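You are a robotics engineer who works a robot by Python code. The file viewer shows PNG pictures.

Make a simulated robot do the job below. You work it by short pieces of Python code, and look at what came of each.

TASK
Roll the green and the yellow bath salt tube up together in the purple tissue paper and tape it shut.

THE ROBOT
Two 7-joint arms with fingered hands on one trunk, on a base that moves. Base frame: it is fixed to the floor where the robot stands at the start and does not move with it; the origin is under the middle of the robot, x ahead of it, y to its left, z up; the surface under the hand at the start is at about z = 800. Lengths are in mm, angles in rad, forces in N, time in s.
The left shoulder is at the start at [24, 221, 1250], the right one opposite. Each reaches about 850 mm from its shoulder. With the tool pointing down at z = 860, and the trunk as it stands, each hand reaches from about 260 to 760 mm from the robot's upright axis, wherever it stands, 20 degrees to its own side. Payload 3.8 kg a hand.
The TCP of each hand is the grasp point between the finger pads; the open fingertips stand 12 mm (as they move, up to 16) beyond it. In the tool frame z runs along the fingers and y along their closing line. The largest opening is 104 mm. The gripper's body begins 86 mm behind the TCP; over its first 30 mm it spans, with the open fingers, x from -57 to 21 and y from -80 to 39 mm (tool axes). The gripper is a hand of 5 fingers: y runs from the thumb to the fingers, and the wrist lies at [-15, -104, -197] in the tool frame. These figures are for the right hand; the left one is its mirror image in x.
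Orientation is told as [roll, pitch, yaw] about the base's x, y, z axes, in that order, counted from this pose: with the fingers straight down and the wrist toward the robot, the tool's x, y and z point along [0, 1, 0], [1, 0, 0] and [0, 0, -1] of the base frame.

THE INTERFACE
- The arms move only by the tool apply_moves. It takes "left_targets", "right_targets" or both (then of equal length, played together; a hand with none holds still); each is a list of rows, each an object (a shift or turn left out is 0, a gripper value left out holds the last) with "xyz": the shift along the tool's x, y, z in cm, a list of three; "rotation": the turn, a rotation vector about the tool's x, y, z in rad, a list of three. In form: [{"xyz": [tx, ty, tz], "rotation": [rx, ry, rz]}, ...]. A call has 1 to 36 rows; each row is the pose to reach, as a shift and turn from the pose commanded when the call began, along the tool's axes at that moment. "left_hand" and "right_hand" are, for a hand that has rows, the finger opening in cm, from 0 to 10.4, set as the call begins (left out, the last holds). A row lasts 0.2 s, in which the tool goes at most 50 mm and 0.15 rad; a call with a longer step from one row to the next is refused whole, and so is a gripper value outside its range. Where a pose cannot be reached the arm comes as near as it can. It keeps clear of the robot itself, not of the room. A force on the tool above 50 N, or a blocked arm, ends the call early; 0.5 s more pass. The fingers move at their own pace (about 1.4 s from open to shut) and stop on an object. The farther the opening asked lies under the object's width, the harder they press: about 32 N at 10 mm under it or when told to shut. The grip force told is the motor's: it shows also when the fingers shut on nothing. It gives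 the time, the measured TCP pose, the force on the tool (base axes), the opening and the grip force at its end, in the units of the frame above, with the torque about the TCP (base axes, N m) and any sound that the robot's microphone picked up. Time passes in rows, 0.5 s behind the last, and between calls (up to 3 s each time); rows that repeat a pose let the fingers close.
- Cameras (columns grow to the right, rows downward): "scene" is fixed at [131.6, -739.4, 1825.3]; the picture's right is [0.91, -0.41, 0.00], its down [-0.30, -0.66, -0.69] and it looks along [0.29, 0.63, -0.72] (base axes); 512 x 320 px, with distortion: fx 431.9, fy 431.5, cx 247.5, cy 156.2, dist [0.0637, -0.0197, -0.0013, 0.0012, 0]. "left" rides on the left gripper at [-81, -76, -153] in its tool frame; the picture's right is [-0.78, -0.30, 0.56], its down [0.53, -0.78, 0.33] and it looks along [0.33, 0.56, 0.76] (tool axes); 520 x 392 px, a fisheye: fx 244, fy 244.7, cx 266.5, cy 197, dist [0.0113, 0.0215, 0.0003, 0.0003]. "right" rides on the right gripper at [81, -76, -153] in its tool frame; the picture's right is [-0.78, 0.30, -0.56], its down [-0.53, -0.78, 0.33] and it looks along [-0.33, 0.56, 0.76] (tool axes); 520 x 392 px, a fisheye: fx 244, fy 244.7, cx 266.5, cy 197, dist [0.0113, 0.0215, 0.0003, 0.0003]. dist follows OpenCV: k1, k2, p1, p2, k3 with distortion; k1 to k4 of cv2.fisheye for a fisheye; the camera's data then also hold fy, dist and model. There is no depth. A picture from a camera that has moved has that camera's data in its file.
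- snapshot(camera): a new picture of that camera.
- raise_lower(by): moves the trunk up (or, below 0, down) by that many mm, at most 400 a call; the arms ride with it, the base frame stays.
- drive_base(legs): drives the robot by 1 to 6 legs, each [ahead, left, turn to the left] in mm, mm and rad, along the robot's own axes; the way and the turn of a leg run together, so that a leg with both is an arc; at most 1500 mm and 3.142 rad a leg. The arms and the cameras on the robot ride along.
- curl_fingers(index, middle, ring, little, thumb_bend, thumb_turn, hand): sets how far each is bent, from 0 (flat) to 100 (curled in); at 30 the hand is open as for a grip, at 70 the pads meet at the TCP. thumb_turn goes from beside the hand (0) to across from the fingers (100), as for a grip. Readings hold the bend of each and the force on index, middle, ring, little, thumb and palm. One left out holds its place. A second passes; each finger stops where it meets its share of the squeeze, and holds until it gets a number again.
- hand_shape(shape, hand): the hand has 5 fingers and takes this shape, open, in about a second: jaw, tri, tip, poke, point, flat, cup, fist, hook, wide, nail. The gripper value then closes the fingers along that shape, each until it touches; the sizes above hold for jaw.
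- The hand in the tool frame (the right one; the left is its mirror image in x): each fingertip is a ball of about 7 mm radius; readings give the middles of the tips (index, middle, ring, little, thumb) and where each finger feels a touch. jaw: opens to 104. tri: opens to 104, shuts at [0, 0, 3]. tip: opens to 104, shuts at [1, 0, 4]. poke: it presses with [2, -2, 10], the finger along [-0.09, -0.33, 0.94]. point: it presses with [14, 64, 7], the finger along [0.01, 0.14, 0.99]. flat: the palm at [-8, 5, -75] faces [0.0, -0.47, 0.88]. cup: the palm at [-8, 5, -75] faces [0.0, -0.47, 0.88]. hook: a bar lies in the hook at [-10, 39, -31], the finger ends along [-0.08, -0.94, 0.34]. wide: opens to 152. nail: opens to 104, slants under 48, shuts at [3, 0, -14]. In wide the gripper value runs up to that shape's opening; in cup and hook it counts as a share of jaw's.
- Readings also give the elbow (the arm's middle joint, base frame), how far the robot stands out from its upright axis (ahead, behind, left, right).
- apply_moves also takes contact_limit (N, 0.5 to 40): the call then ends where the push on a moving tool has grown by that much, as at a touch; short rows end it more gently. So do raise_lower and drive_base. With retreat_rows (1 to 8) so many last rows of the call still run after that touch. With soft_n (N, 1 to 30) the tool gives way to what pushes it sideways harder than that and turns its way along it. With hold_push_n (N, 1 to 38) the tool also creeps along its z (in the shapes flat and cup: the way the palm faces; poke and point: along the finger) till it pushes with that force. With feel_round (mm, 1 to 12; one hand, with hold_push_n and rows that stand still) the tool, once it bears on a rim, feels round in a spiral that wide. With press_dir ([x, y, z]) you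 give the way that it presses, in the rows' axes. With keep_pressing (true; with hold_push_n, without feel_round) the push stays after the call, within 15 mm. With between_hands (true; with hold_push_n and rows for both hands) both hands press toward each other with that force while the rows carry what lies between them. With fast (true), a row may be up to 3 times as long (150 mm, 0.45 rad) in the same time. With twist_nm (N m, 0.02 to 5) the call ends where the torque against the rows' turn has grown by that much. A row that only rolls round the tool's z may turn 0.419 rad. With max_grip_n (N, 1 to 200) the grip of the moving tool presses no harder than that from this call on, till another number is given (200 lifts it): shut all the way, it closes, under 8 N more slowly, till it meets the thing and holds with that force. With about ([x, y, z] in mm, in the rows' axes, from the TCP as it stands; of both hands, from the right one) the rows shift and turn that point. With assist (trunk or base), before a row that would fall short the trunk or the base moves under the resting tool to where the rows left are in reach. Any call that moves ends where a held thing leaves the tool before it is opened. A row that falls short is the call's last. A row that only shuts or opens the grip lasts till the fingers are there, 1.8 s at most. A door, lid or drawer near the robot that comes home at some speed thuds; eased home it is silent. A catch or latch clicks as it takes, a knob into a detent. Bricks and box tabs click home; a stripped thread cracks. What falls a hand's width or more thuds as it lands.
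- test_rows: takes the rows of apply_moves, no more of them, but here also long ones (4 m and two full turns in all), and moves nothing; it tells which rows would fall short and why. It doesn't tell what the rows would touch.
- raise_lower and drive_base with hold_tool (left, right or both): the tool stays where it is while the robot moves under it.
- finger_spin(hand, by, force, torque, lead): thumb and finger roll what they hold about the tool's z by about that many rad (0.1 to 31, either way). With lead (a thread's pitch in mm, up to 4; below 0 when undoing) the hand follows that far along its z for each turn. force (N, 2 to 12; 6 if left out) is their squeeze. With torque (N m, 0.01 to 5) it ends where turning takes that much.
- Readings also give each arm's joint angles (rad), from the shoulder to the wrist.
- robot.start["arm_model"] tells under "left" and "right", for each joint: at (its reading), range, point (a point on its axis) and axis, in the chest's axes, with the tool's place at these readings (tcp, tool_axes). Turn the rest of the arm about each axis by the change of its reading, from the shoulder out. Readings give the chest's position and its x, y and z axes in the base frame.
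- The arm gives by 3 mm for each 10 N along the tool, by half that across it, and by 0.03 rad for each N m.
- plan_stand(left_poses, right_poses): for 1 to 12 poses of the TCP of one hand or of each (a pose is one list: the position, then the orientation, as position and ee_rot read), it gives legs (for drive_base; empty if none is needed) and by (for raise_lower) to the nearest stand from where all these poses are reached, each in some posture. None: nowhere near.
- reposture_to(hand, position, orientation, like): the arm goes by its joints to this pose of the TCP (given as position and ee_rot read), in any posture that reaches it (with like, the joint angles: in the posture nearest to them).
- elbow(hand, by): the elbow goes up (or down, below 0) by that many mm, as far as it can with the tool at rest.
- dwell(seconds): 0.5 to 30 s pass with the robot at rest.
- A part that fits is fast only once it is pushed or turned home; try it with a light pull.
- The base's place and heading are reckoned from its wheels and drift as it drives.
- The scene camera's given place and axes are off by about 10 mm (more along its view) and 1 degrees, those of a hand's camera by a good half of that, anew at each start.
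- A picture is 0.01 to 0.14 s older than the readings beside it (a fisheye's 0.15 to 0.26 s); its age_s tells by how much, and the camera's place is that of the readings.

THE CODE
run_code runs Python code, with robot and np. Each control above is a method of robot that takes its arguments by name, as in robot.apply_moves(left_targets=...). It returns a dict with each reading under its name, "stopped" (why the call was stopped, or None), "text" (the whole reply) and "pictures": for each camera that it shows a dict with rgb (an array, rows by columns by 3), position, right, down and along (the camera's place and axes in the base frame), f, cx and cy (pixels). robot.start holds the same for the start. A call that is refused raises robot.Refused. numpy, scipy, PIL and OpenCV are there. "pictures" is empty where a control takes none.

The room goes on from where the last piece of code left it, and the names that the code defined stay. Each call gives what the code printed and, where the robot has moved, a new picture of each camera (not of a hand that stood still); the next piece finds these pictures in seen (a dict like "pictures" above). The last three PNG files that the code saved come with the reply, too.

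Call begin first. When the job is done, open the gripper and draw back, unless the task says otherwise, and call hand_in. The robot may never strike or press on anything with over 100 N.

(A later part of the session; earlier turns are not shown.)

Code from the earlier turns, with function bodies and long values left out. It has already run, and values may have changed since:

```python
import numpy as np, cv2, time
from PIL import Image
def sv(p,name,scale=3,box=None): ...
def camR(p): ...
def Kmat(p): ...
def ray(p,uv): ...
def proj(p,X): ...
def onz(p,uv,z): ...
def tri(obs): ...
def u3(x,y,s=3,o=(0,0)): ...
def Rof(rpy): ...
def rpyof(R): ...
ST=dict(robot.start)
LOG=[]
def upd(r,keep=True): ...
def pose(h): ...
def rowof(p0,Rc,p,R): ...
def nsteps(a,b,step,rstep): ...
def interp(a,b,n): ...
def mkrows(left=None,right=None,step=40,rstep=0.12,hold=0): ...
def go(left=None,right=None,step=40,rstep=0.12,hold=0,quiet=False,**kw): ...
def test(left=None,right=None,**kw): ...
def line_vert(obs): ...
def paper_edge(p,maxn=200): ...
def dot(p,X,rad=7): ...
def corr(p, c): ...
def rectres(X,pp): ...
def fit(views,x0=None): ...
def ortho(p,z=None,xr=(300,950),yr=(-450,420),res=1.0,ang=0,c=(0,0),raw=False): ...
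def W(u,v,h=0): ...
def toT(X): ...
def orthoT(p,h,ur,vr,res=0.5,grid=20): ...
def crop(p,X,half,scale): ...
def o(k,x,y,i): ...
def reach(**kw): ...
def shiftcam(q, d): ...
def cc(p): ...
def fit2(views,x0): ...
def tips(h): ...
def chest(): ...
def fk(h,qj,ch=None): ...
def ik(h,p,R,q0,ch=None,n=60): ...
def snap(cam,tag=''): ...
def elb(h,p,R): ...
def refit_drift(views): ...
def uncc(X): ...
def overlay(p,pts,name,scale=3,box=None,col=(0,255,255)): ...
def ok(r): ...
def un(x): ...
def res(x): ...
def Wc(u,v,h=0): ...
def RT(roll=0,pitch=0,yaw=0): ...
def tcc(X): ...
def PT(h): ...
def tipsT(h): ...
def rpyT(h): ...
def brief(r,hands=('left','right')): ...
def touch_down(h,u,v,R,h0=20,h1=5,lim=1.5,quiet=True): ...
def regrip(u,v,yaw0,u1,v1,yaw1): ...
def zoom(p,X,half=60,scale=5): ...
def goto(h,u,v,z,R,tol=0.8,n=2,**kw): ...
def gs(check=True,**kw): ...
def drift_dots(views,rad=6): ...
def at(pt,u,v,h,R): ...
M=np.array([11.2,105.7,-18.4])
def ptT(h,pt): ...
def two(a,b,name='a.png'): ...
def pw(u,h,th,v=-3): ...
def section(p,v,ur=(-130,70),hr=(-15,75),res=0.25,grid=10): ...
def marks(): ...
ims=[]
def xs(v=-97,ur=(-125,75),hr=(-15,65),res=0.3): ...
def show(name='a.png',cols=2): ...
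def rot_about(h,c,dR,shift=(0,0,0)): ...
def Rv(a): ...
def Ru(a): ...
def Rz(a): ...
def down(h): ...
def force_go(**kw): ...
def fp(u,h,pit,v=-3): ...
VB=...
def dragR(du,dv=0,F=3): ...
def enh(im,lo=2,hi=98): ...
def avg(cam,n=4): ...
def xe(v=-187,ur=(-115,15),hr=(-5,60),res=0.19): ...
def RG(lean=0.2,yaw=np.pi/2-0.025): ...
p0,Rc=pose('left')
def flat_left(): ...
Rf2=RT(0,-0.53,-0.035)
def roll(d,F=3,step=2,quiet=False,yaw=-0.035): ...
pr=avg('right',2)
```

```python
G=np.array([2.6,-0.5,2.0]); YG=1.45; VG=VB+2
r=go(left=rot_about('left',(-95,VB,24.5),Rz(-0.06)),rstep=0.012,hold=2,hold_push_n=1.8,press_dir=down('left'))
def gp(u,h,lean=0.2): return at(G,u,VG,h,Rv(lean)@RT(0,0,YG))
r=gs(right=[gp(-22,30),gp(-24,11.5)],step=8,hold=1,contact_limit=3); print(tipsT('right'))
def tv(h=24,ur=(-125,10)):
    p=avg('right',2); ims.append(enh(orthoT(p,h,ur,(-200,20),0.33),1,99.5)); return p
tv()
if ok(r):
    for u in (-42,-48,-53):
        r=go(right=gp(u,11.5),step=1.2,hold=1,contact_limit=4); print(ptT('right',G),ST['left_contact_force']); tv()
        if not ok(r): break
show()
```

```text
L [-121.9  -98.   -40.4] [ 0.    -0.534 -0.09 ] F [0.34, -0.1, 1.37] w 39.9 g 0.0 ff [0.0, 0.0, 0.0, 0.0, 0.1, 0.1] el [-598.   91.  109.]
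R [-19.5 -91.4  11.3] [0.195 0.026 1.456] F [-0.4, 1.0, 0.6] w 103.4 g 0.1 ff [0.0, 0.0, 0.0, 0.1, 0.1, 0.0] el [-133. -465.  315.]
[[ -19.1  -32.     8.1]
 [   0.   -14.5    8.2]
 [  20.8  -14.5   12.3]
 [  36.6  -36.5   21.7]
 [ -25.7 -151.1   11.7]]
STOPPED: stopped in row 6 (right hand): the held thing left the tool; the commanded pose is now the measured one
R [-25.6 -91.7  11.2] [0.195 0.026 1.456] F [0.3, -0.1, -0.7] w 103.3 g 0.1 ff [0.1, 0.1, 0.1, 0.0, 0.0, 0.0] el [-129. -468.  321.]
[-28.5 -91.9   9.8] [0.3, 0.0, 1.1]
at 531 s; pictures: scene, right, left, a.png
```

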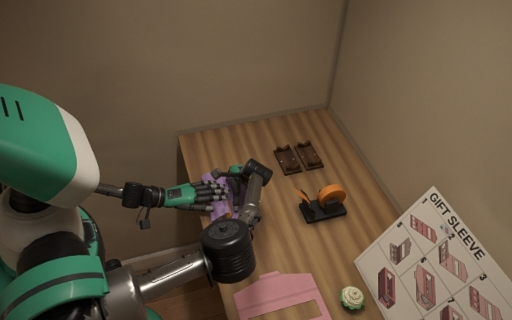

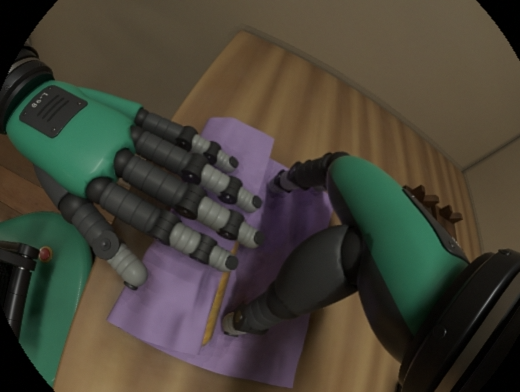

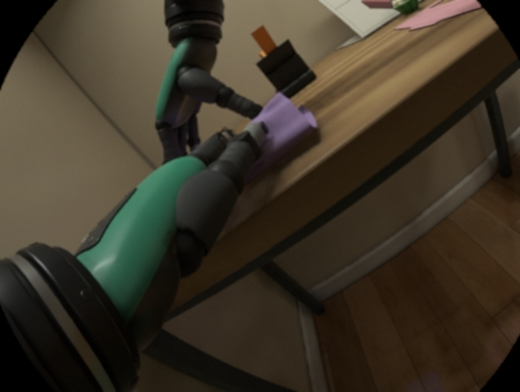

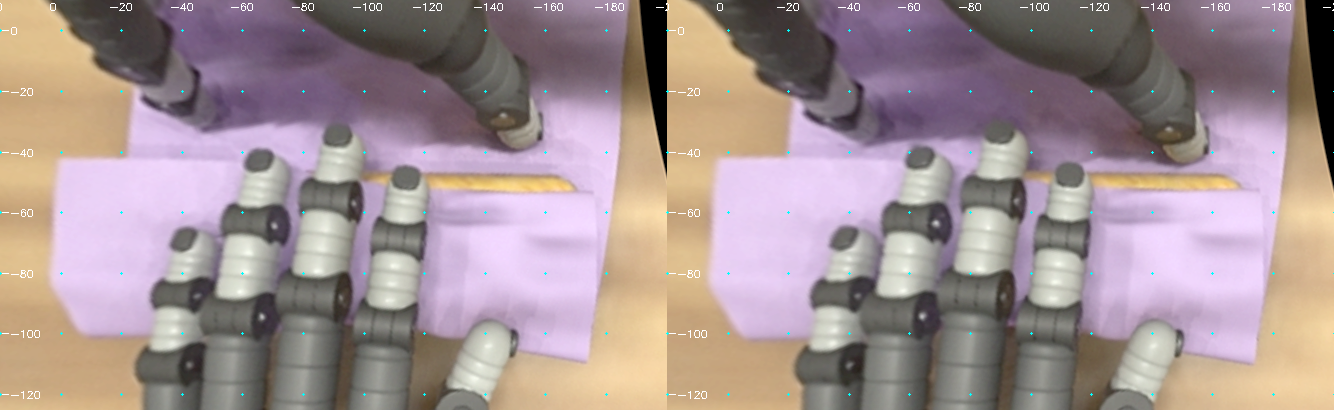

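```python
def gp(u,h,lean=0.2,yaw=None): return at(G,u,VG,h,Rz((YG if yaw is None else yaw)-np.pi/2)@Rv(lean)@RT(0,0,np.pi/2))
YG=1.46
r=force_go(right=gp(-29,12),step=2,hold=1); print(tipsT('right'))
for u in (-37,-43,-48,-53):
    r=force_go(right=gp(u,11.5),step=1.2,hold=1,contact_limit=4); print(ptT('right',G),ST['left_contact_force']); tv()
    if not ok(r): break
show()
```

```text
R [-24.3 -90.5  14.8] [0.199 0.005 1.456] F [0.1, 0.6, -0.4] w 103.3 g 0.1 ff [0.0, 0.1, 0.0, 0.1, 0.0, 0.1] el [-128. -472.  320.]
[[ -24.   -31.1   12.9]
 [  -4.8  -13.6   13.3]
 [  15.9  -13.7   17.3]
 [  29.6  -37.3   26.4]
 [ -30.6 -150.2   13.9]]
R [-34.  -91.7  13.6] [ 0.198 -0.004  1.465] F [0.4, -0.5, -0.4] w 103.4 g 0.4 ff [0.1, 0.0, 0.0, 0.1, 0.4, 0.0] el [-132. -478.  320.]
[-36.9 -91.8  12.2] [0.4, -0.7, 1.1]
R [-40.9 -89.8  11.4] [0.198 0.    1.459] F [2.4, -0.4, 1.0] w 103.8 g 1.3 ff [0.2, 0.0, 0.0, 0.0, 1.6, 0.1] el [-128. -480.  324.]
[-43.9 -89.9  10. ] [-0.6, -1.5, -0.3]
R [-45.6 -90.5  13.9] [ 0.205 -0.002  1.46 ] F [2.7, -0.1, -0.7] w 103.7 g 1.4 ff [0.9, 0.1, 0.0, 0.1, 2.2, 0.0] el [-129. -482.  325.]
[-48.6 -90.7  12.5] [-2.7, 0.4, 1.9]
R [-50.2 -92.   12. ] [0.201 0.003 1.461] F [4.7, 0.1, -0.1] w 103.6 g 2.2 ff [1.0, 0.0, 0.0, 0.1, 3.3, 0.0] el [-128. -482.  328.]
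[-53.1 -92.1  10.6] [-2.9, -0.2, 4.0]
at 544 s; pictures: scene, right, a.png
```

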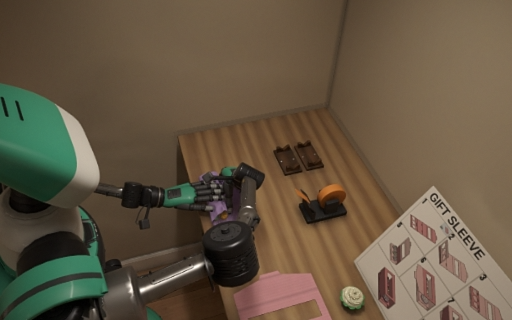

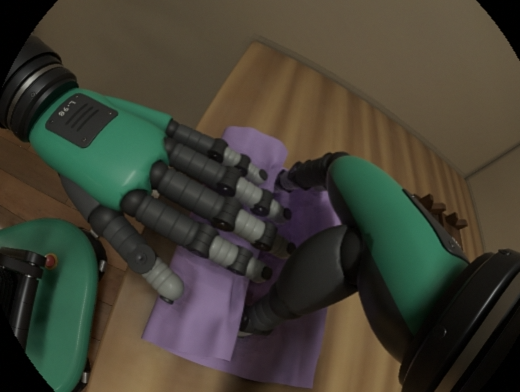

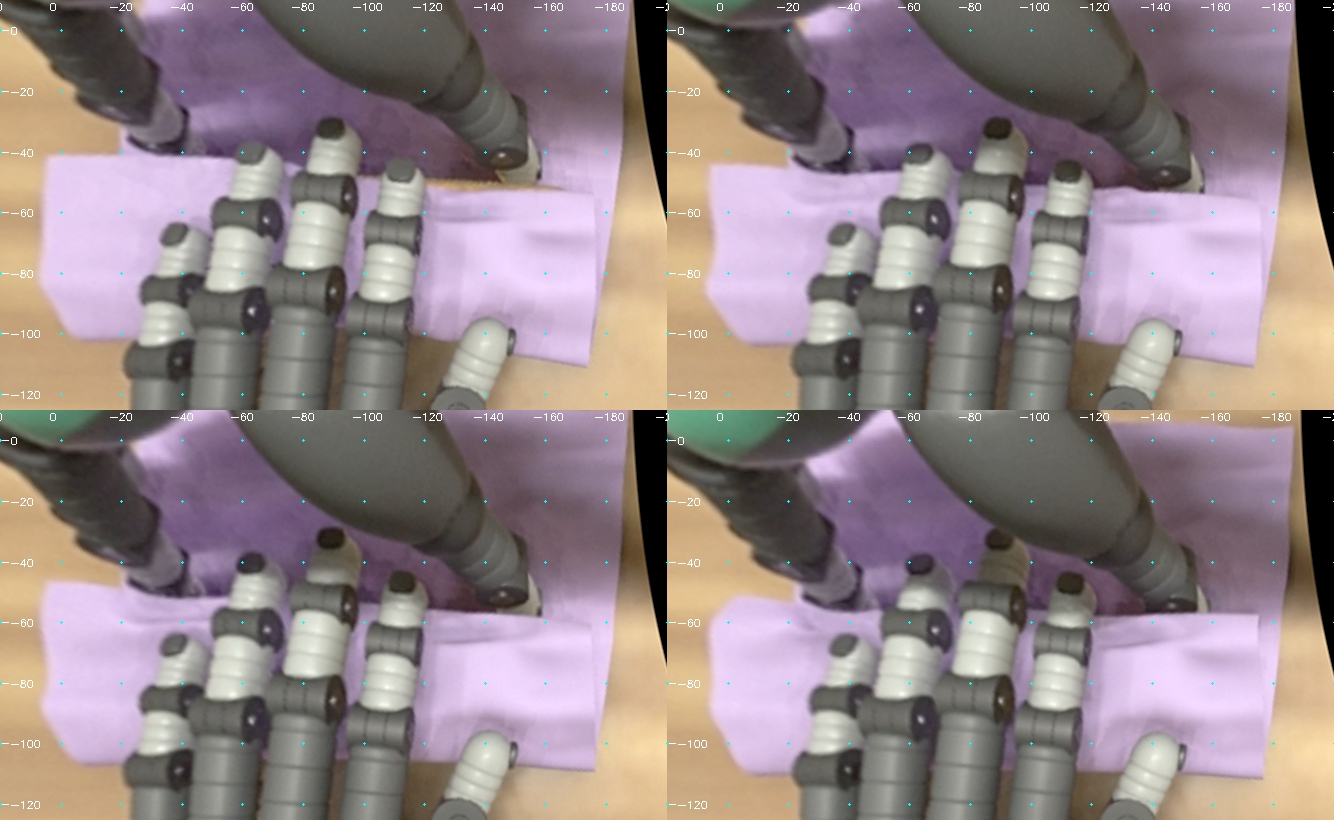

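```python
r=force_go(right=gp(-38,12),step=2,hold=1); print(ptT('right',G),ptT('left',M),ST['left_contact_force']); tv()
r=force_go(right=[gp(-36,36),gp(-56,36)],step=4,hold=1,contact_limit=3); print(ptT('right',G)); tv()
r=force_go(right=[gp(-55,28),gp(-53,21)],step=1.2,hold=2,contact_limit=2.5); print(ptT('right',G),tipsT('right')[[0,4]]); tv()
l2=avg('left',2); ims.append(cv2.resize(enh(zoom(l2,W(-70,-160,20),50,7)[140:560],1,99),(ims[0].shape[1],ims[0].shape[0])))
show()
```

```text
R [-36.4 -92.8  13. ] [0.202 0.001 1.457] F [0.5, -0.8, 0.5] w 103.7 g 0.1 ff [0.0, 0.0, 0.0, 0.1, 0.0, 0.0] el [-128. -477.  322.]
[-39.4 -93.   11.6] [-40.6 -94.1  30.8] [-1.1, 0.4, 1.8]
R [-51.7 -92.7  37.5] [0.201 0.001 1.457] F [-0.4, -0.4, 0.1] w 103.7 g 0.0 ff [0.0, 0.0, 0.0, 0.0, 0.1, 0.1] el [-129. -485.  345.]
[-54.7 -92.8  36.1]
STOPPED: stopped in row 7 (right hand): the force on the tool changed by as much as was asked; the commanded pose now lies on the row's line, as far along as t
R [-51.8 -89.1  27.4] [0.202 0.005 1.459] F [0.4, 0.0, 1.5] w 104.4 g 0.7 ff [0.1, 0.0, 0.1, 0.1, 0.8, 0.1] el [-128. -481.  338.]
[-54.7 -89.3  26. ] [[ -51.6  -29.6   25.8]
 [ -59.1 -148.6   26.5]]
at 557 s; pictures: scene, right, a.png
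```

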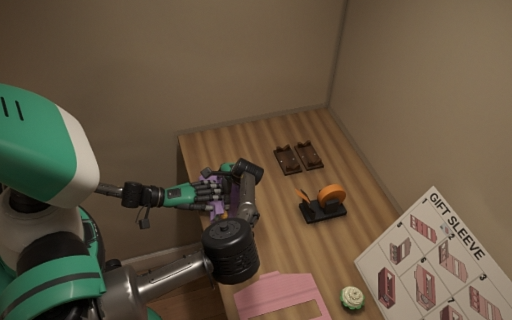

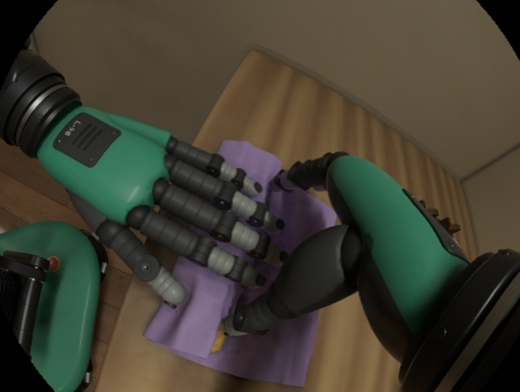

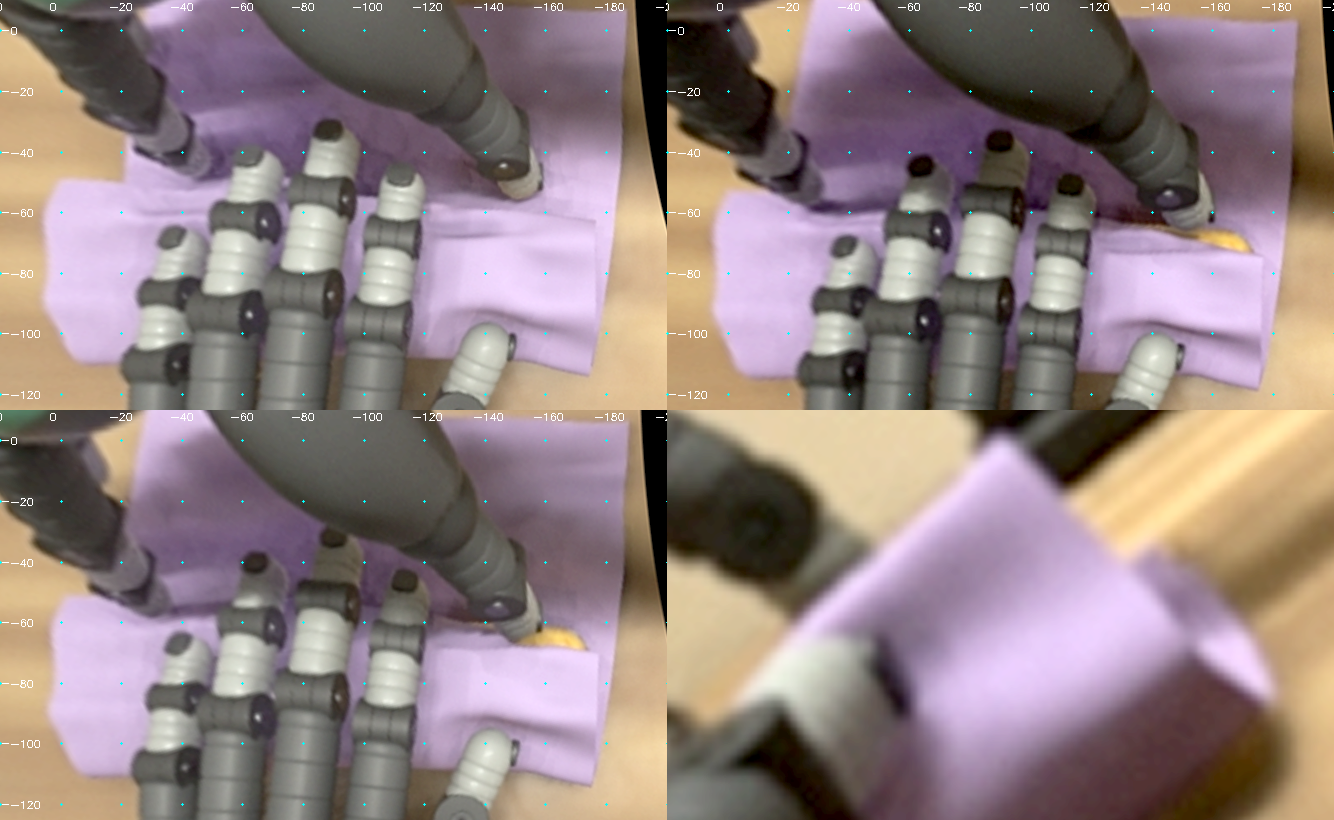

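```python
r=force_go(right=[gp(-46,32),gp(-25,45)],step=4,hold=1,contact_limit=3)
r=go(left=pose('left'),hold=3,hold_push_n=3,press_dir=down('left'),quiet=True)
for k in range(2):
    r=roll(9,yaw=-0.08); tv(ur=(-120,-10))
l2=avg('left',2); s2_=avg('scene',2)
ims.append(cv2.resize(enh(zoom(l2,W(-70,-160,20),50,7)[140:500],1,99),(ims[0].shape[1],ims[0].shape[0])))
ims.append(cv2.resize(enh(zoom(s2_,W(-70,-140,15),28,12)[168:504],1,99),(ims[0].shape[1],ims[0].shape[0])))
show()
```

```text
R [-23.5 -88.6  45.8] [0.204 0.003 1.46 ] F [-1.0, 0.1, 0.0] w 103.8 g 0.0 ff [0.0, 0.0, 0.0, 0.1, 0.1, 0.0] el [-130. -475.  333.]
M [-32.4 -95.   30. ] [-0.007 -0.544 -0.092] [0.3, -0.3, 2.1]  []
M [-21.8 -96.6  30.1] [-0.007 -0.542 -0.089] [0.0, 1.0, 3.7]  []
at 566 s; pictures: scene, right, left, a.png
```

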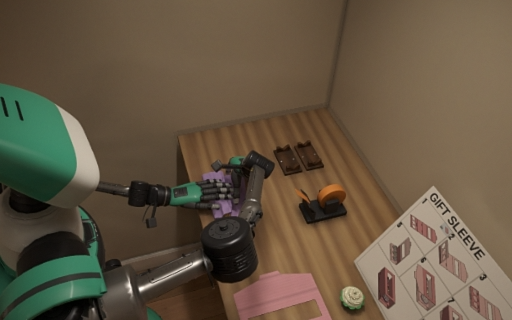

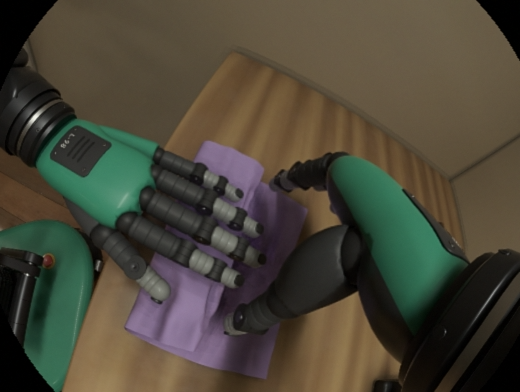

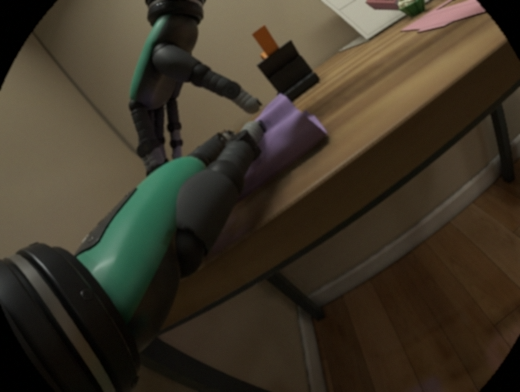

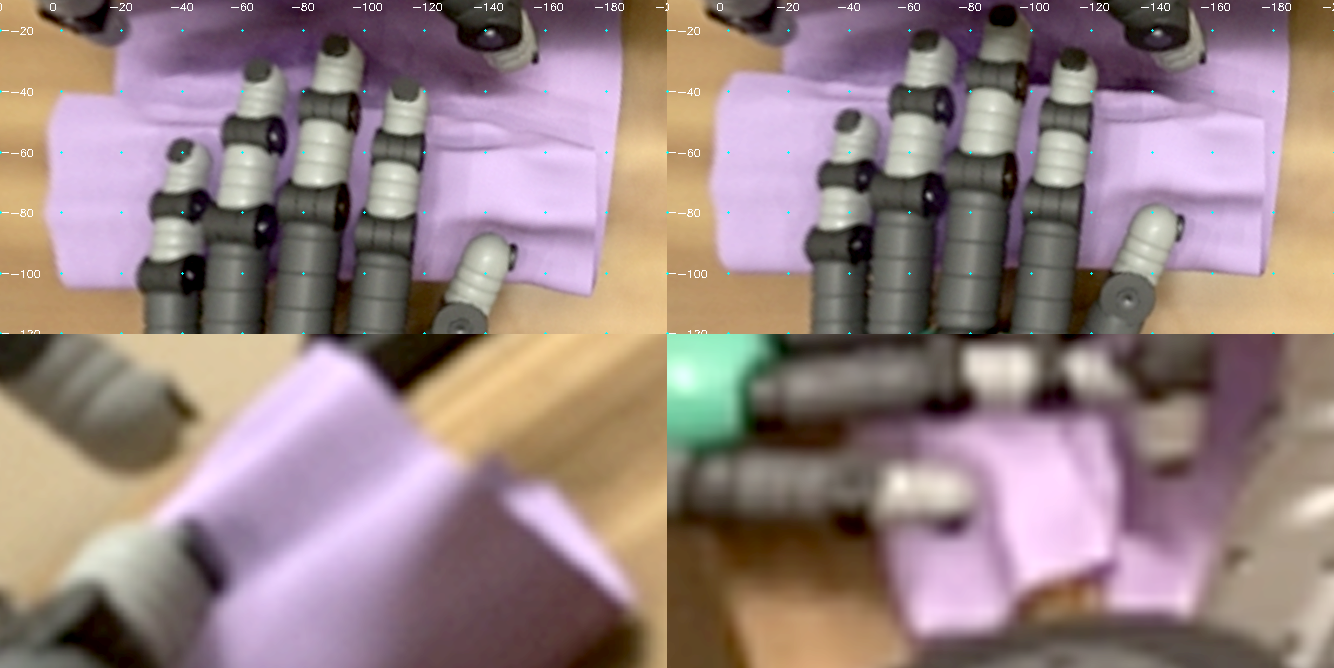

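```python
YG=1.47
r=force_go(right=[gp(-30,50),gp(-47,48)],step=5,hold=1,contact_limit=3)
r=force_go(right=[gp(-46.5,29)],step=1.5,hold=1,contact_limit=2.5); print(ptT('right',G)); tv(ur=(-120,-10))
if ok(r):
    r=force_go(right=[gp(-44.5,23),gp(-42.5,19)],step=1.0,hold=1,contact_limit=2.5); print(ptT('right',G)); tv(ur=(-120,-10))
l2=avg('left',2); s2_=avg('scene',2)
ims.append(cv2.resize(enh(zoom(l2,W(-60,-160,20),50,7)[140:500],1,99),(ims[0].shape[1],ims[0].shape[0])))
ims.append(cv2.resize(enh(zoom(s2_,W(-70,-140,15),28,12)[168:504],1,99),(ims[0].shape[1],ims[0].shape[0])))
show()
```

```text
R [-42.7 -91.7  50. ] [ 0.202 -0.002  1.467] F [0.1, 0.2, 0.0] w 103.8 g 0.0 ff [0.0, 0.0, 0.0, 0.0, 0.0, 0.0] el [-128. -485.  343.]
R [-43.7 -90.6  29.5] [ 0.202 -0.002  1.467] F [-0.8, -0.4, 0.6] w 103.8 g 0.1 ff [0.0, 0.0, 0.1, 0.1, 0.1, 0.0] el [-130. -481.  334.]
[-46.7 -90.8  28.1]
STOPPED: stopped in row 5 (right hand): the force on the tool changed by as much as was asked; the commanded pose now lies on the row's line, as far along as t
R [-42.6 -90.2  28.6] [0.2   0.003 1.468] F [0.7, 0.3, 0.4] w 104.2 g 0.1 ff [0.1, 0.1, 0.0, 0.0, 0.1, 0.1] el [-131. -480.  331.]
[-45.6 -90.4  27.2]
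at 574 s; pictures: scene, right, a.png
```

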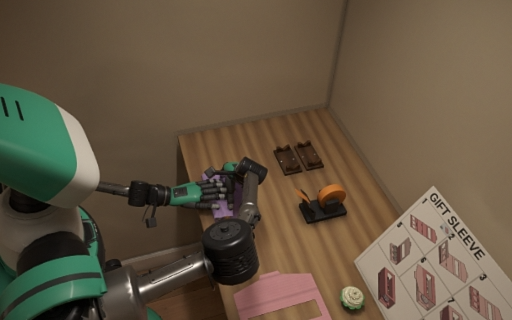

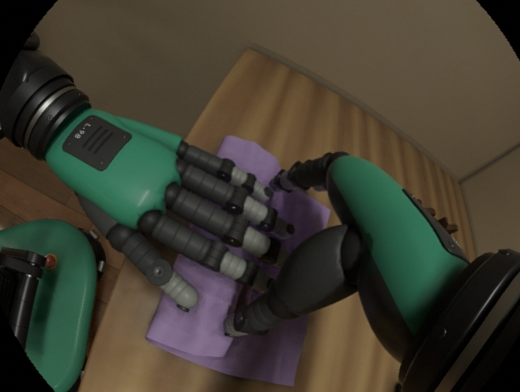

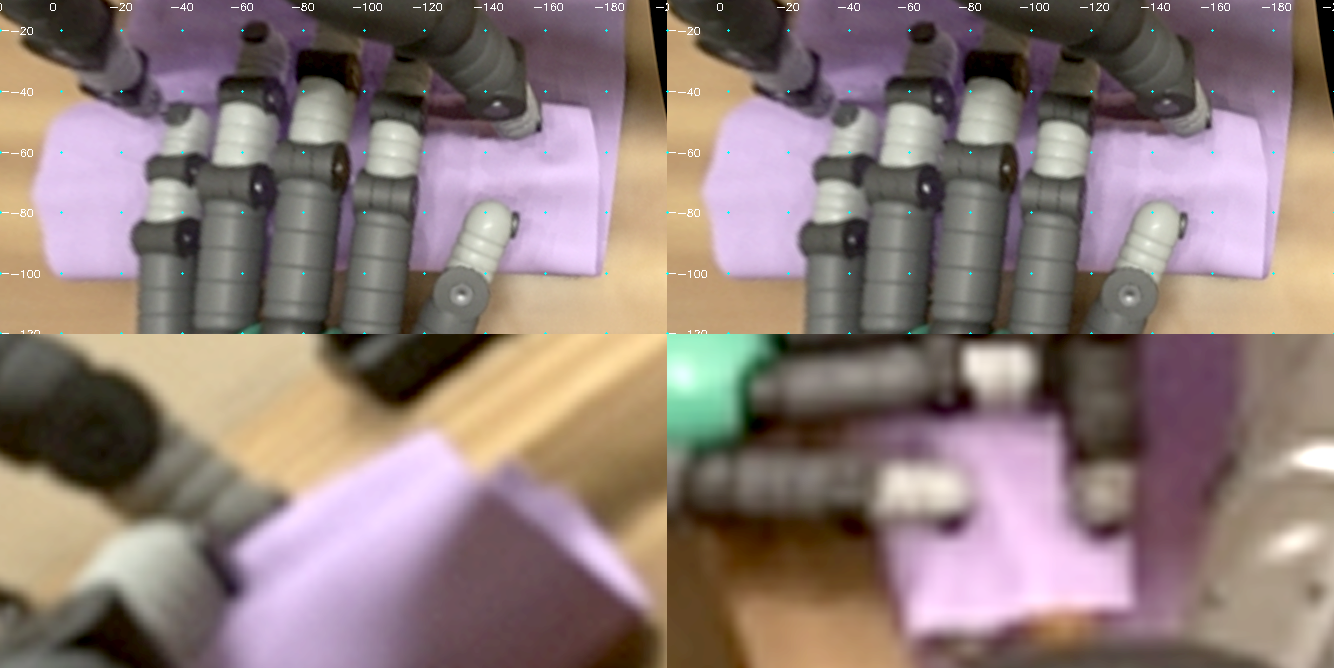

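```python
import inspect
r=upd(robot.dwell(seconds=0.6)); print(r['text'])
print(tipsT('left')); print(tipsT('right')); print(ptT('left',M), ptT('right',G))
pr=avg('right',3); pl=avg('left',3); ps=snap('scene','x')
Image.fromarray(np.hstack([cv2.resize(enh(pr['rgb']),None,fx=1.8,fy=1.8,interpolation=cv2.INTER_CUBIC),cv2.resize(enh(pl['rgb']),None,fx=1.8,fy=1.8,interpolation=cv2.INTER_CUBIC)])).save('a.png')
Image.fromarray(cv2.resize(ps['rgb'],None,fx=2.5,fy=2.5,interpolation=cv2.INTER_CUBIC)).save('b.png')
print(tcc(pr['position']), tcc(pl['position']))
```

```text
time_s: 574.1
left_position: [357.1, 48.6, 763.6]
left_ee_rot: [-0.01, -0.543, -0.226]
left_contact_force: [0.1, 0.3, 1.9]
left_mean force: [0.04, 0.03, 1.58]
left_ft_torque: [-0.07, -0.03, 0.0]
left_gripper_width: 39.7
left_gripper_force: 0.0
left_shape: fingers
left_bend: [0.0, 0.0, 0.0, 0.0, 32.0, 0.0]
left_finger forces: [0.1, 0.0, 0.0, 0.0, 0.1, 0.1]
left_fingertips: [[-11.5, 96.5, -25.3], [9.6, 105.5, -18.6], [33.1, 97.9, -24.0], [55.0, 76.3, -35.7], [-41.2, 57.3, -47.4]]
left_joint angles: [-0.169, 0.74, -0.414, 2.262, -0.339, -0.581, 0.894]
left_elbow: [-86.3, 302.1, 902.0]
right_position: [420.4, 49.8, 830.2]
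right_ee_rot: [0.2, 0.002, 1.332]
right_contact_force: [1.5, -0.2, 0.6]
right_mean force: [0.24, 0.13, 0.69]
right_ft_torque: [-0.05, 0.01, 0.0]
right_gripper_width: 104.2
right_gripper_force: 0.0
right_shape: fingers
right_bend: [30.0, 18.0, 15.0, 20.0, 15.0, 98.0]
right_finger forces: [0.0, 0.1, 0.1, 0.1, 0.0, 0.0]
right_fingertips: [[6.1, 59.2, 2.6], [-10.6, 78.7, -1.0], [-30.0, 80.9, -9.0], [-46.5, 64.0, -24.4], [-0.5, -59.6, 0.9]]
right_joint angles: [1.829, 0.138, -2.011, 1.25, -0.831, 0.653, 2.648]
right_elbow: [280.0, -323.8, 1132.2]
trunk travel left (down, up): [-202.0, 255.0]
robot x, y, heading: [-77.9, -106.8, 0.047]
stands out: [589.0, 387.0, 486.0, 364.0]
chest position: [-61.0, -106.2, 1127.7]
chest axes: [[0.9844, 0.0465, -0.17], [-0.0472, 0.9989, 0.0], [0.1698, 0.008, 0.9855]]
[[ -37.  -117.5   33.7]
 [ -23.8  -97.6   32.4]
 [ -30.9  -73.3   32.9]
 [ -53.2  -49.2   31.6]
 [ -84.6 -142.9   32.6]]
[[ -43.   -30.8   27.2]
 [ -24.   -13.1   27.4]
 [  -3.3  -13.    31.3]
 [  14.1  -31.8   43.2]
 [ -48.4 -149.6   27.8]]
[-23.4 -96.   32.3] [-45.6 -90.5  27.2]
[ -98.91  -161.129  195.046] [-254.615 -165.844   52.546]
at 574 s; pictures: scene, a.png, b.png
```

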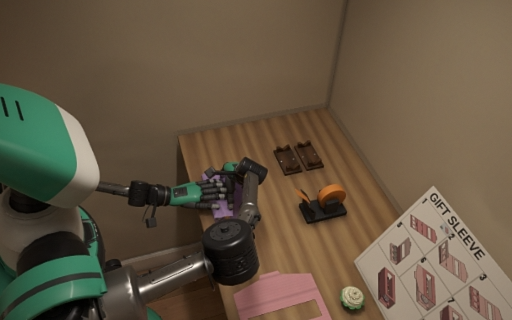

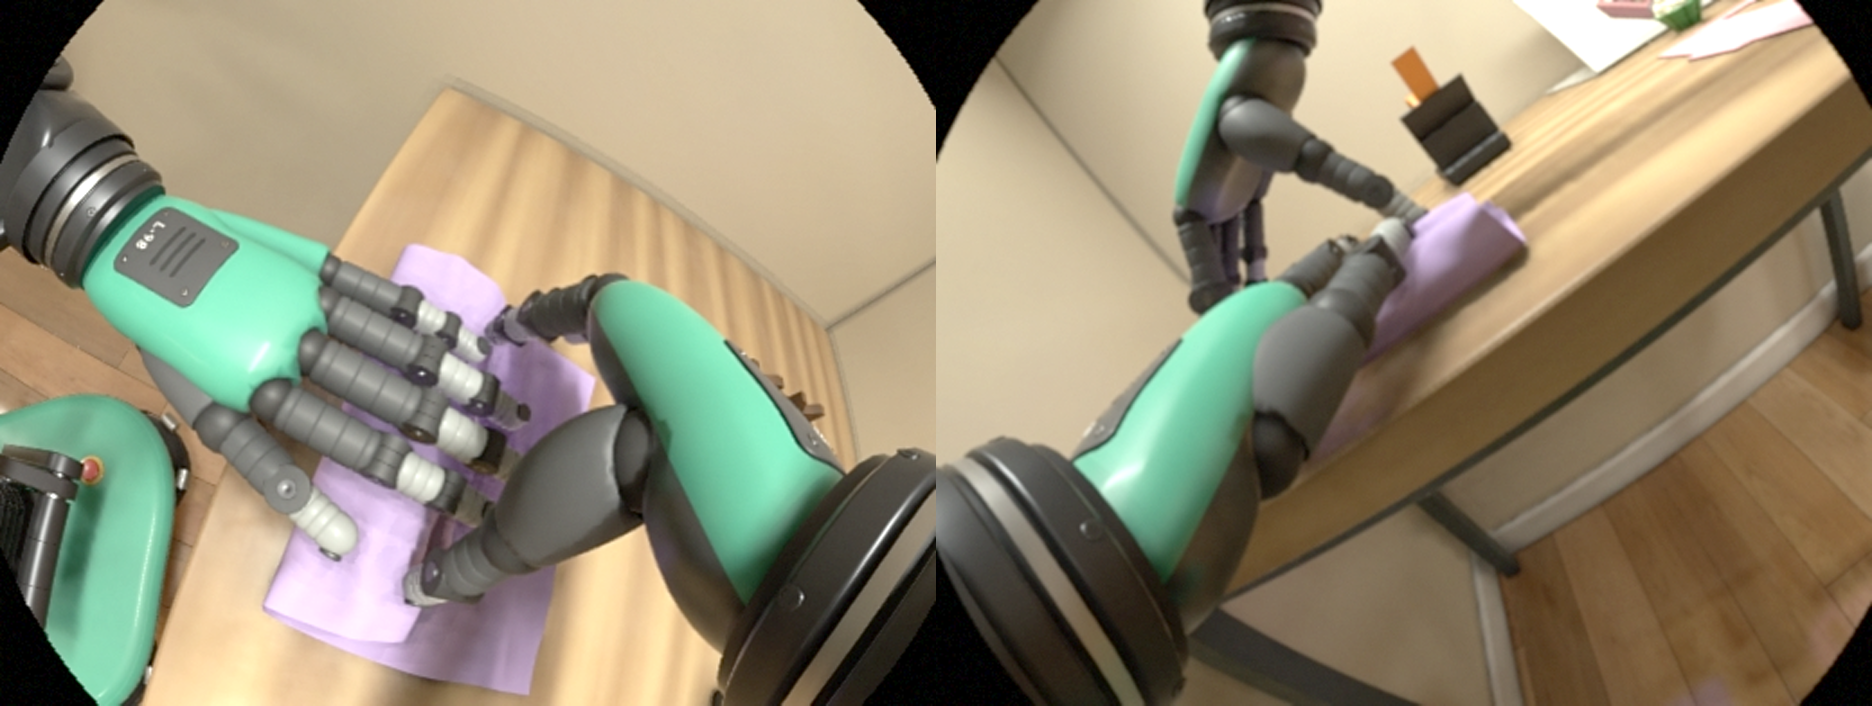

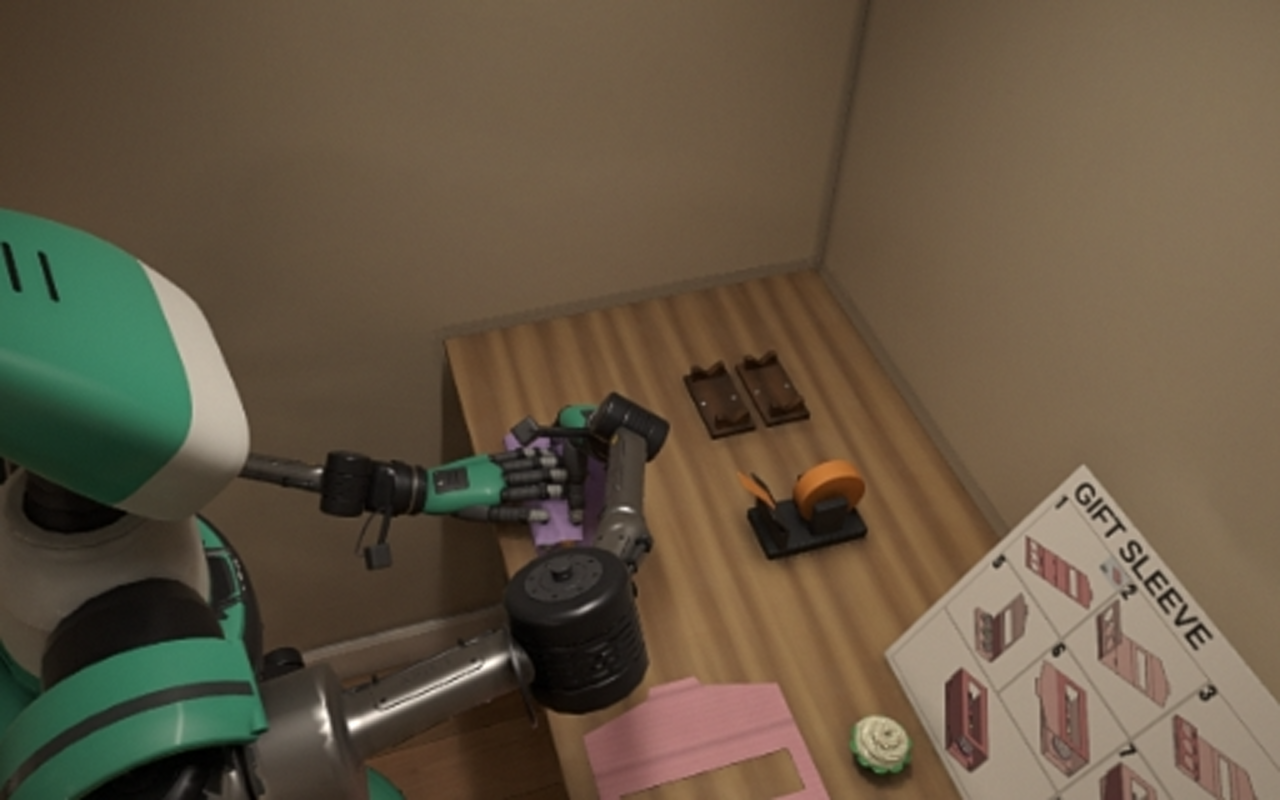

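```python
pr=avg('right',4)
a=enh(orthoT(pr,24,(-125,45),(-210,20),0.25),1,99.5)
b=enh(orthoT(pr,0,(-125,45),(-210,20),0.25),1,99.5)
Image.fromarray(np.hstack([a,b])).save('a.png')
pl=avg('left',4)
c=enh(pl['rgb'][80:220,200:340]); Image.fromarray(np.hstack([cv2.resize(c,None,fx=6,fy=6,interpolation=cv2.INTER_CUBIC),cv2.resize(enh(pr['rgb'][240:380,130:300]),None,fx=6,fy=6,interpolation=cv2.INTER_CUBIC)])).save('b.png')
```

```text
at 574 s; pictures: a.png, b.png
```

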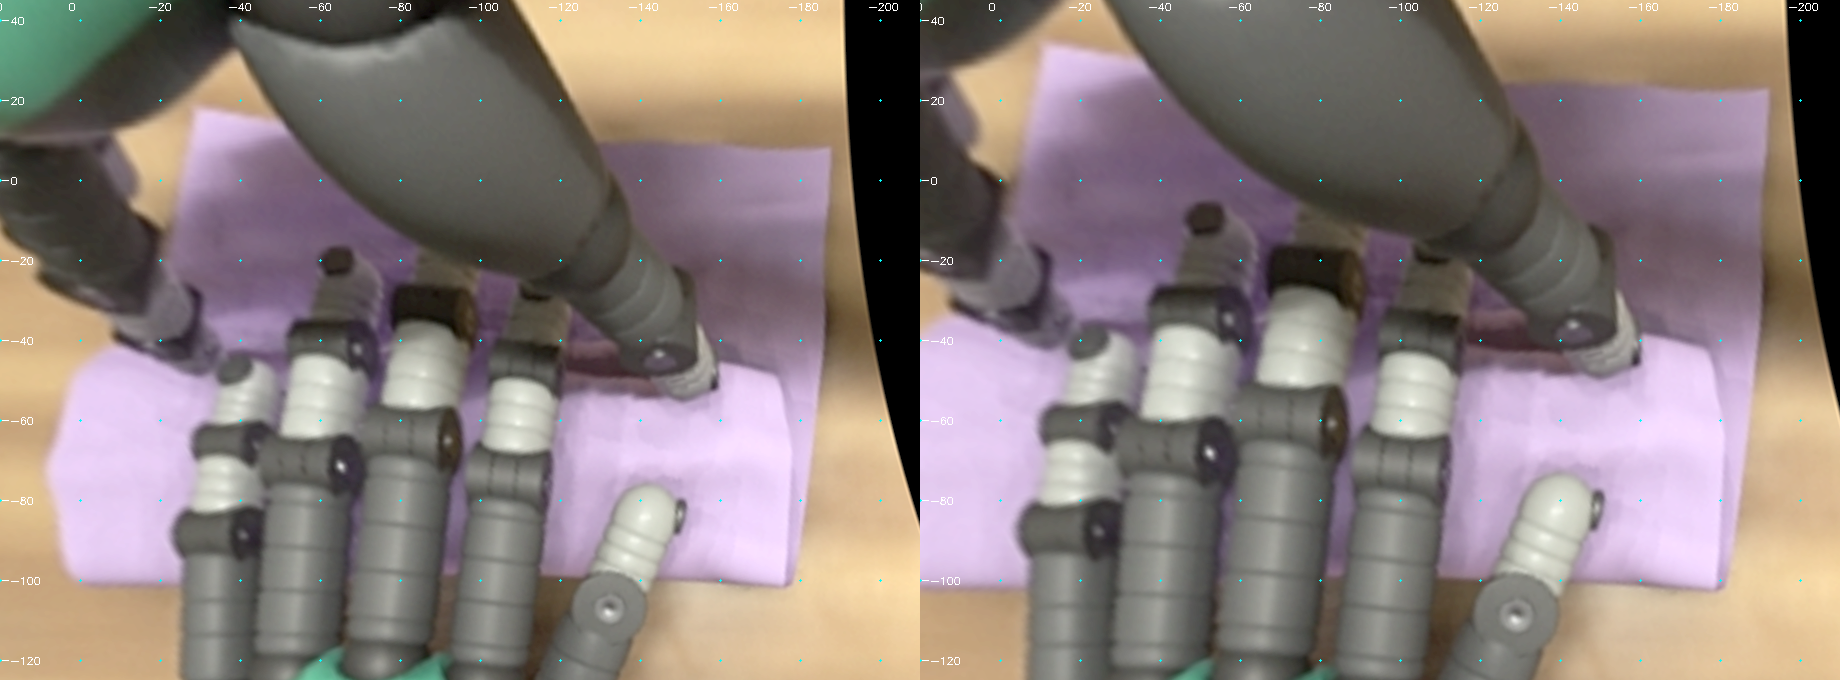

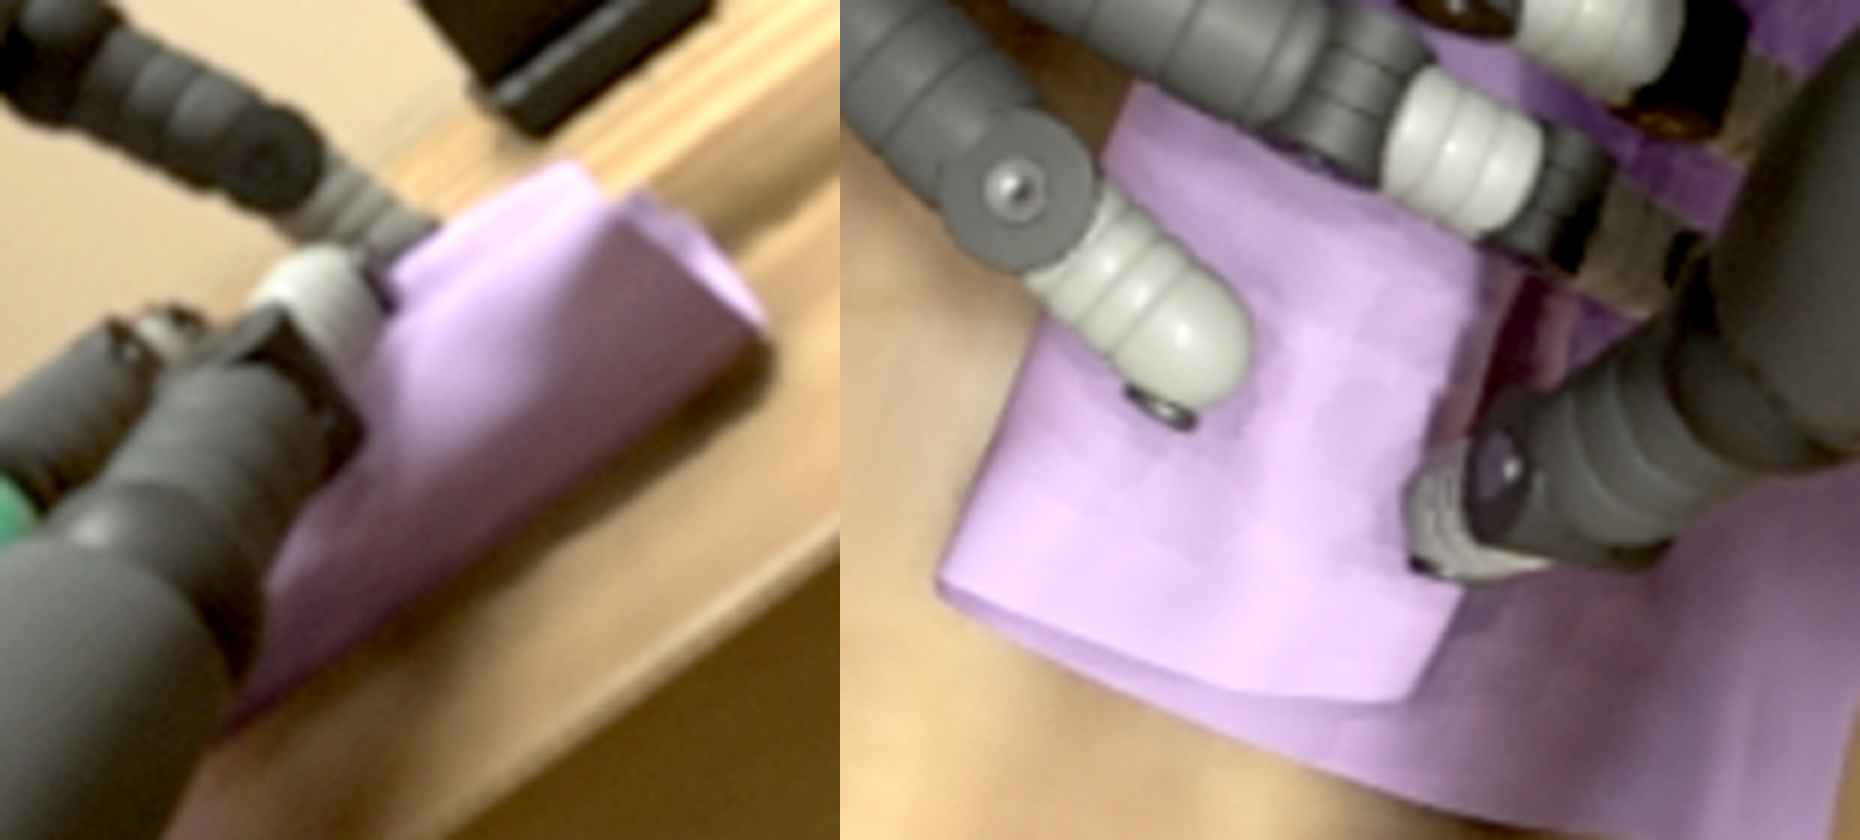

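```python
for i,e in list(enumerate(LOG))[-16:]:
    print(i,e['cam'],e['tag'],tcc(e['position']).round(0),e.get('stand'))
for k in ['p','q','p2','p3','p4','p5','p6','pg','pa','pb','prr','va','vb']:
    e=globals()[k]; print(k,e.get('cam'),tcc(e['position']).round(0),e.get('stand'))
sel=[e for e in LOG[-16:] if e['cam']=='right' and e.get('stand')==6][-6:]
ims.clear()
for e in sel: ims.append(enh(section(e,-183,(-125,15),(-10,60),0.22)))
show('a.png',3)
```

```text
114 right x [ -90. -304.   73.] 5
115 right x [ -90. -304.   73.] 5
116 right x [ -90. -304.   73.] 5
117 right x [ -89. -426.  110.] 5
118 left x [   1. -175.  187.] 5
119 right x [-110. -300.   59.] 5
120 left x [   1. -175.  186.] 5
121 right x [-102. -301.   57.] 5
122 right x [ -92. -302.   58.] 5
123 right x [ -85. -301.   56.] 5
124 right x [ -82. -301.   57.] 5
125 right x [ -79. -301.   57.] 5
126 left x [-117. -175.  168.] 5
127 left top [  46. -141.  258.] 5
128 left s6 [ -50. -100.  261.] 6
129 scene x [-221. -911. 1024.] 6
p right [-110. -300.   59.] 5
q scene [-221. -911. 1024.] 1
p2 left [141. -77. 322.] 1
p3 left [111.  20. 275.] 2
p4 left [147.  19. 177.] 2
p5 left [147.  20. 221.] 2
p6 left [-17. -77. 283.] 2
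pg left [-135.  -87.  169.] 3
pa left [ -48. -143.  163.] 3
pb left [ -39. -140.  162.] 3
prr right [-179. -305.  197.] 4
va left [-54. -61. 262.] 5
vb right [-165. -328.  200.] 5
Traceback (most recent call last):
  File "code101", line 8, in <module>
    show('a.png',3)
    ~~~~^^^^^^^^^^^
  File "code62", line 11, in show
    Image.fromarray(np.vstack([np.hstack(L_[i:i+cols]) for i in range(0,len(L_),cols)])).save(name); ims.clear()
                    ~~~~~~~~~^^^^^^^^^^^^^^^^^^^^^^^^^^^^^^^^^^^^^^^^^^^^^^^^^^^^^^^^^^
ValueError: need at least one array to concatenate
at 574 s; pictures: none, as the robot has not moved
```

```python
ims.clear()
p0,R0=pose('right')
r=go(right=(p0+Wc(6,0,22)-Wc(0,0,0),R0),step=5,hold=1)
print(ptT('left',M),ST['left_contact_force'],ptT('right',G))
pr=avg('right',4)
a=enh(orthoT(pr,24,(-125,45),(-210,20),0.25),1,99.5)
Image.fromarray(a).save('a.png')
print(tcc(pr['position']))
```

```text
STOPPED: stopped in row 3 (right hand): the held thing left the tool; the commanded pose is now the measured one
R [-42.5 -90.3  30.2] [0.178 0.024 1.308] F [-0.7, -0.6, -0.7] w 104.0 g 0.0 ff [0.0, 0.0, 0.1, 0.0, 0.1, 0.1] el [-128. -475.  367.]
[-88.1   4.9 -12.5] [-0.2, 0.3, 2.5] [-43.7 -93.1  28.9]
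[-113.213 -146.639  196.546]
at 576 s; pictures: scene, right, a.png
```

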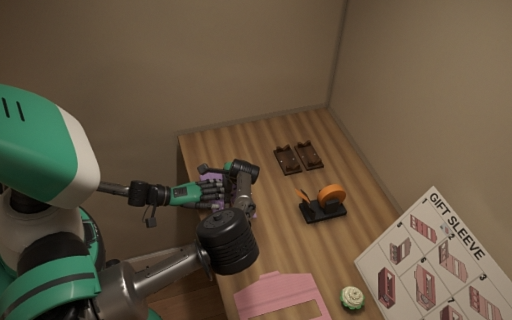

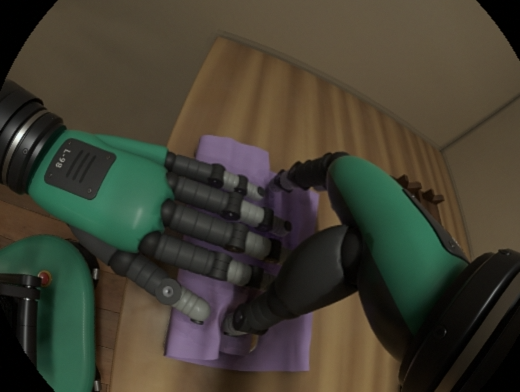

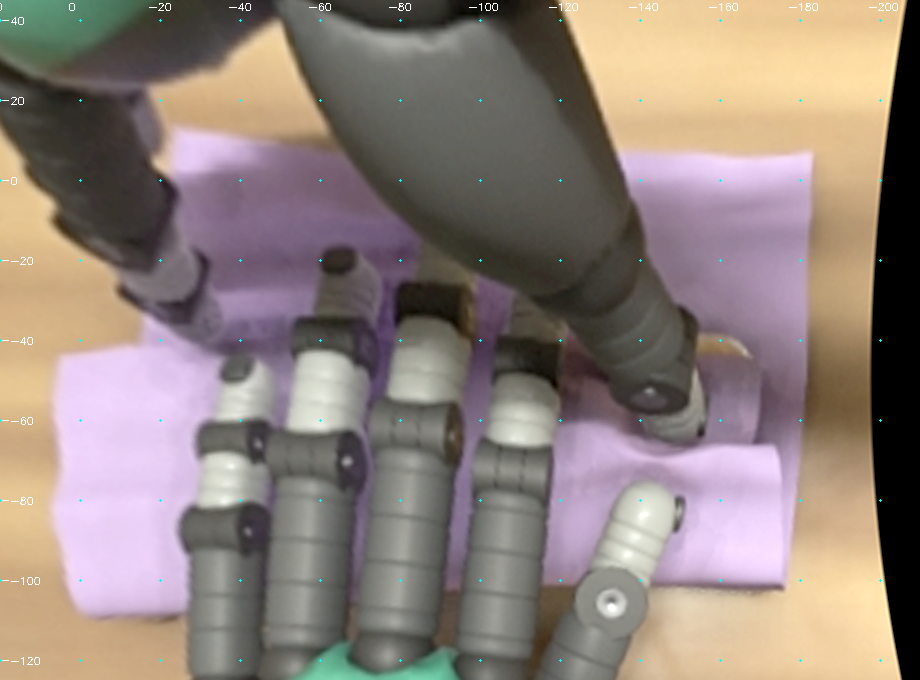

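```python
R0=np.array([[0,1,0],[1,0,0],[0,0,-1]],float)
print(ptT('left',M),rpyT('left'),ptT('right',G),rpyT('right'))
print(tipsT('right')); print(tipsT('left'))
# which short global names do my helpers rely on?
import types
used=set()
for k_,f_ in list(globals().items()):
    if isinstance(f_,types.FunctionType):
        def names(co):
            s=set(co.co_names)
            for c_ in co.co_consts:
                if isinstance(c_,types.CodeType): s|=names(c_)
            return s
        used|={n for n in names(f_.__code__) if n in globals() and not isinstance(globals()[n],(types.FunctionType,types.ModuleType))}
print(sorted(used))
pr=avg('right',4)
Image.fromarray(cv2.resize(enh(pr['rgb'][250:390,150:320]),None,fx=7,fy=7,interpolation=cv2.INTER_CUBIC)).save('a.png')
```

```text
[-20.9 -94.8  32. ] [-0.007 -0.542 -0.089] [-45.5 -90.1  28.8] [0.178 0.024 1.308]
[[ -33.4  -31.5   27.3]
 [ -11.7  -16.8   26.6]
 [   8.2  -21.3   32.8]
 [  21.5  -42.9   42.6]
 [ -58.5 -147.9   30. ]]
[[ -34.4 -116.3   33.3]
 [ -21.3  -96.3   32. ]
 [ -28.4  -72.1   32.6]
 [ -50.9  -48.    31.4]
 [ -81.9 -141.7   32.2]]
['AM', 'CAL', 'DR', 'FC', 'G', 'LOG', 'M', 'PAPER_OK', 'PP', 'Q', 'R0', 'RTH', 'Rot', 'SC', 'SCR', 'ST', 'STAND', 'T', 'TF', 'TP', 'VG', 'VV', 'YG', 'ZT', 'ims', 'k6', 'offs', 'robot', 'x']
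at 576 s; pictures: a.png
```

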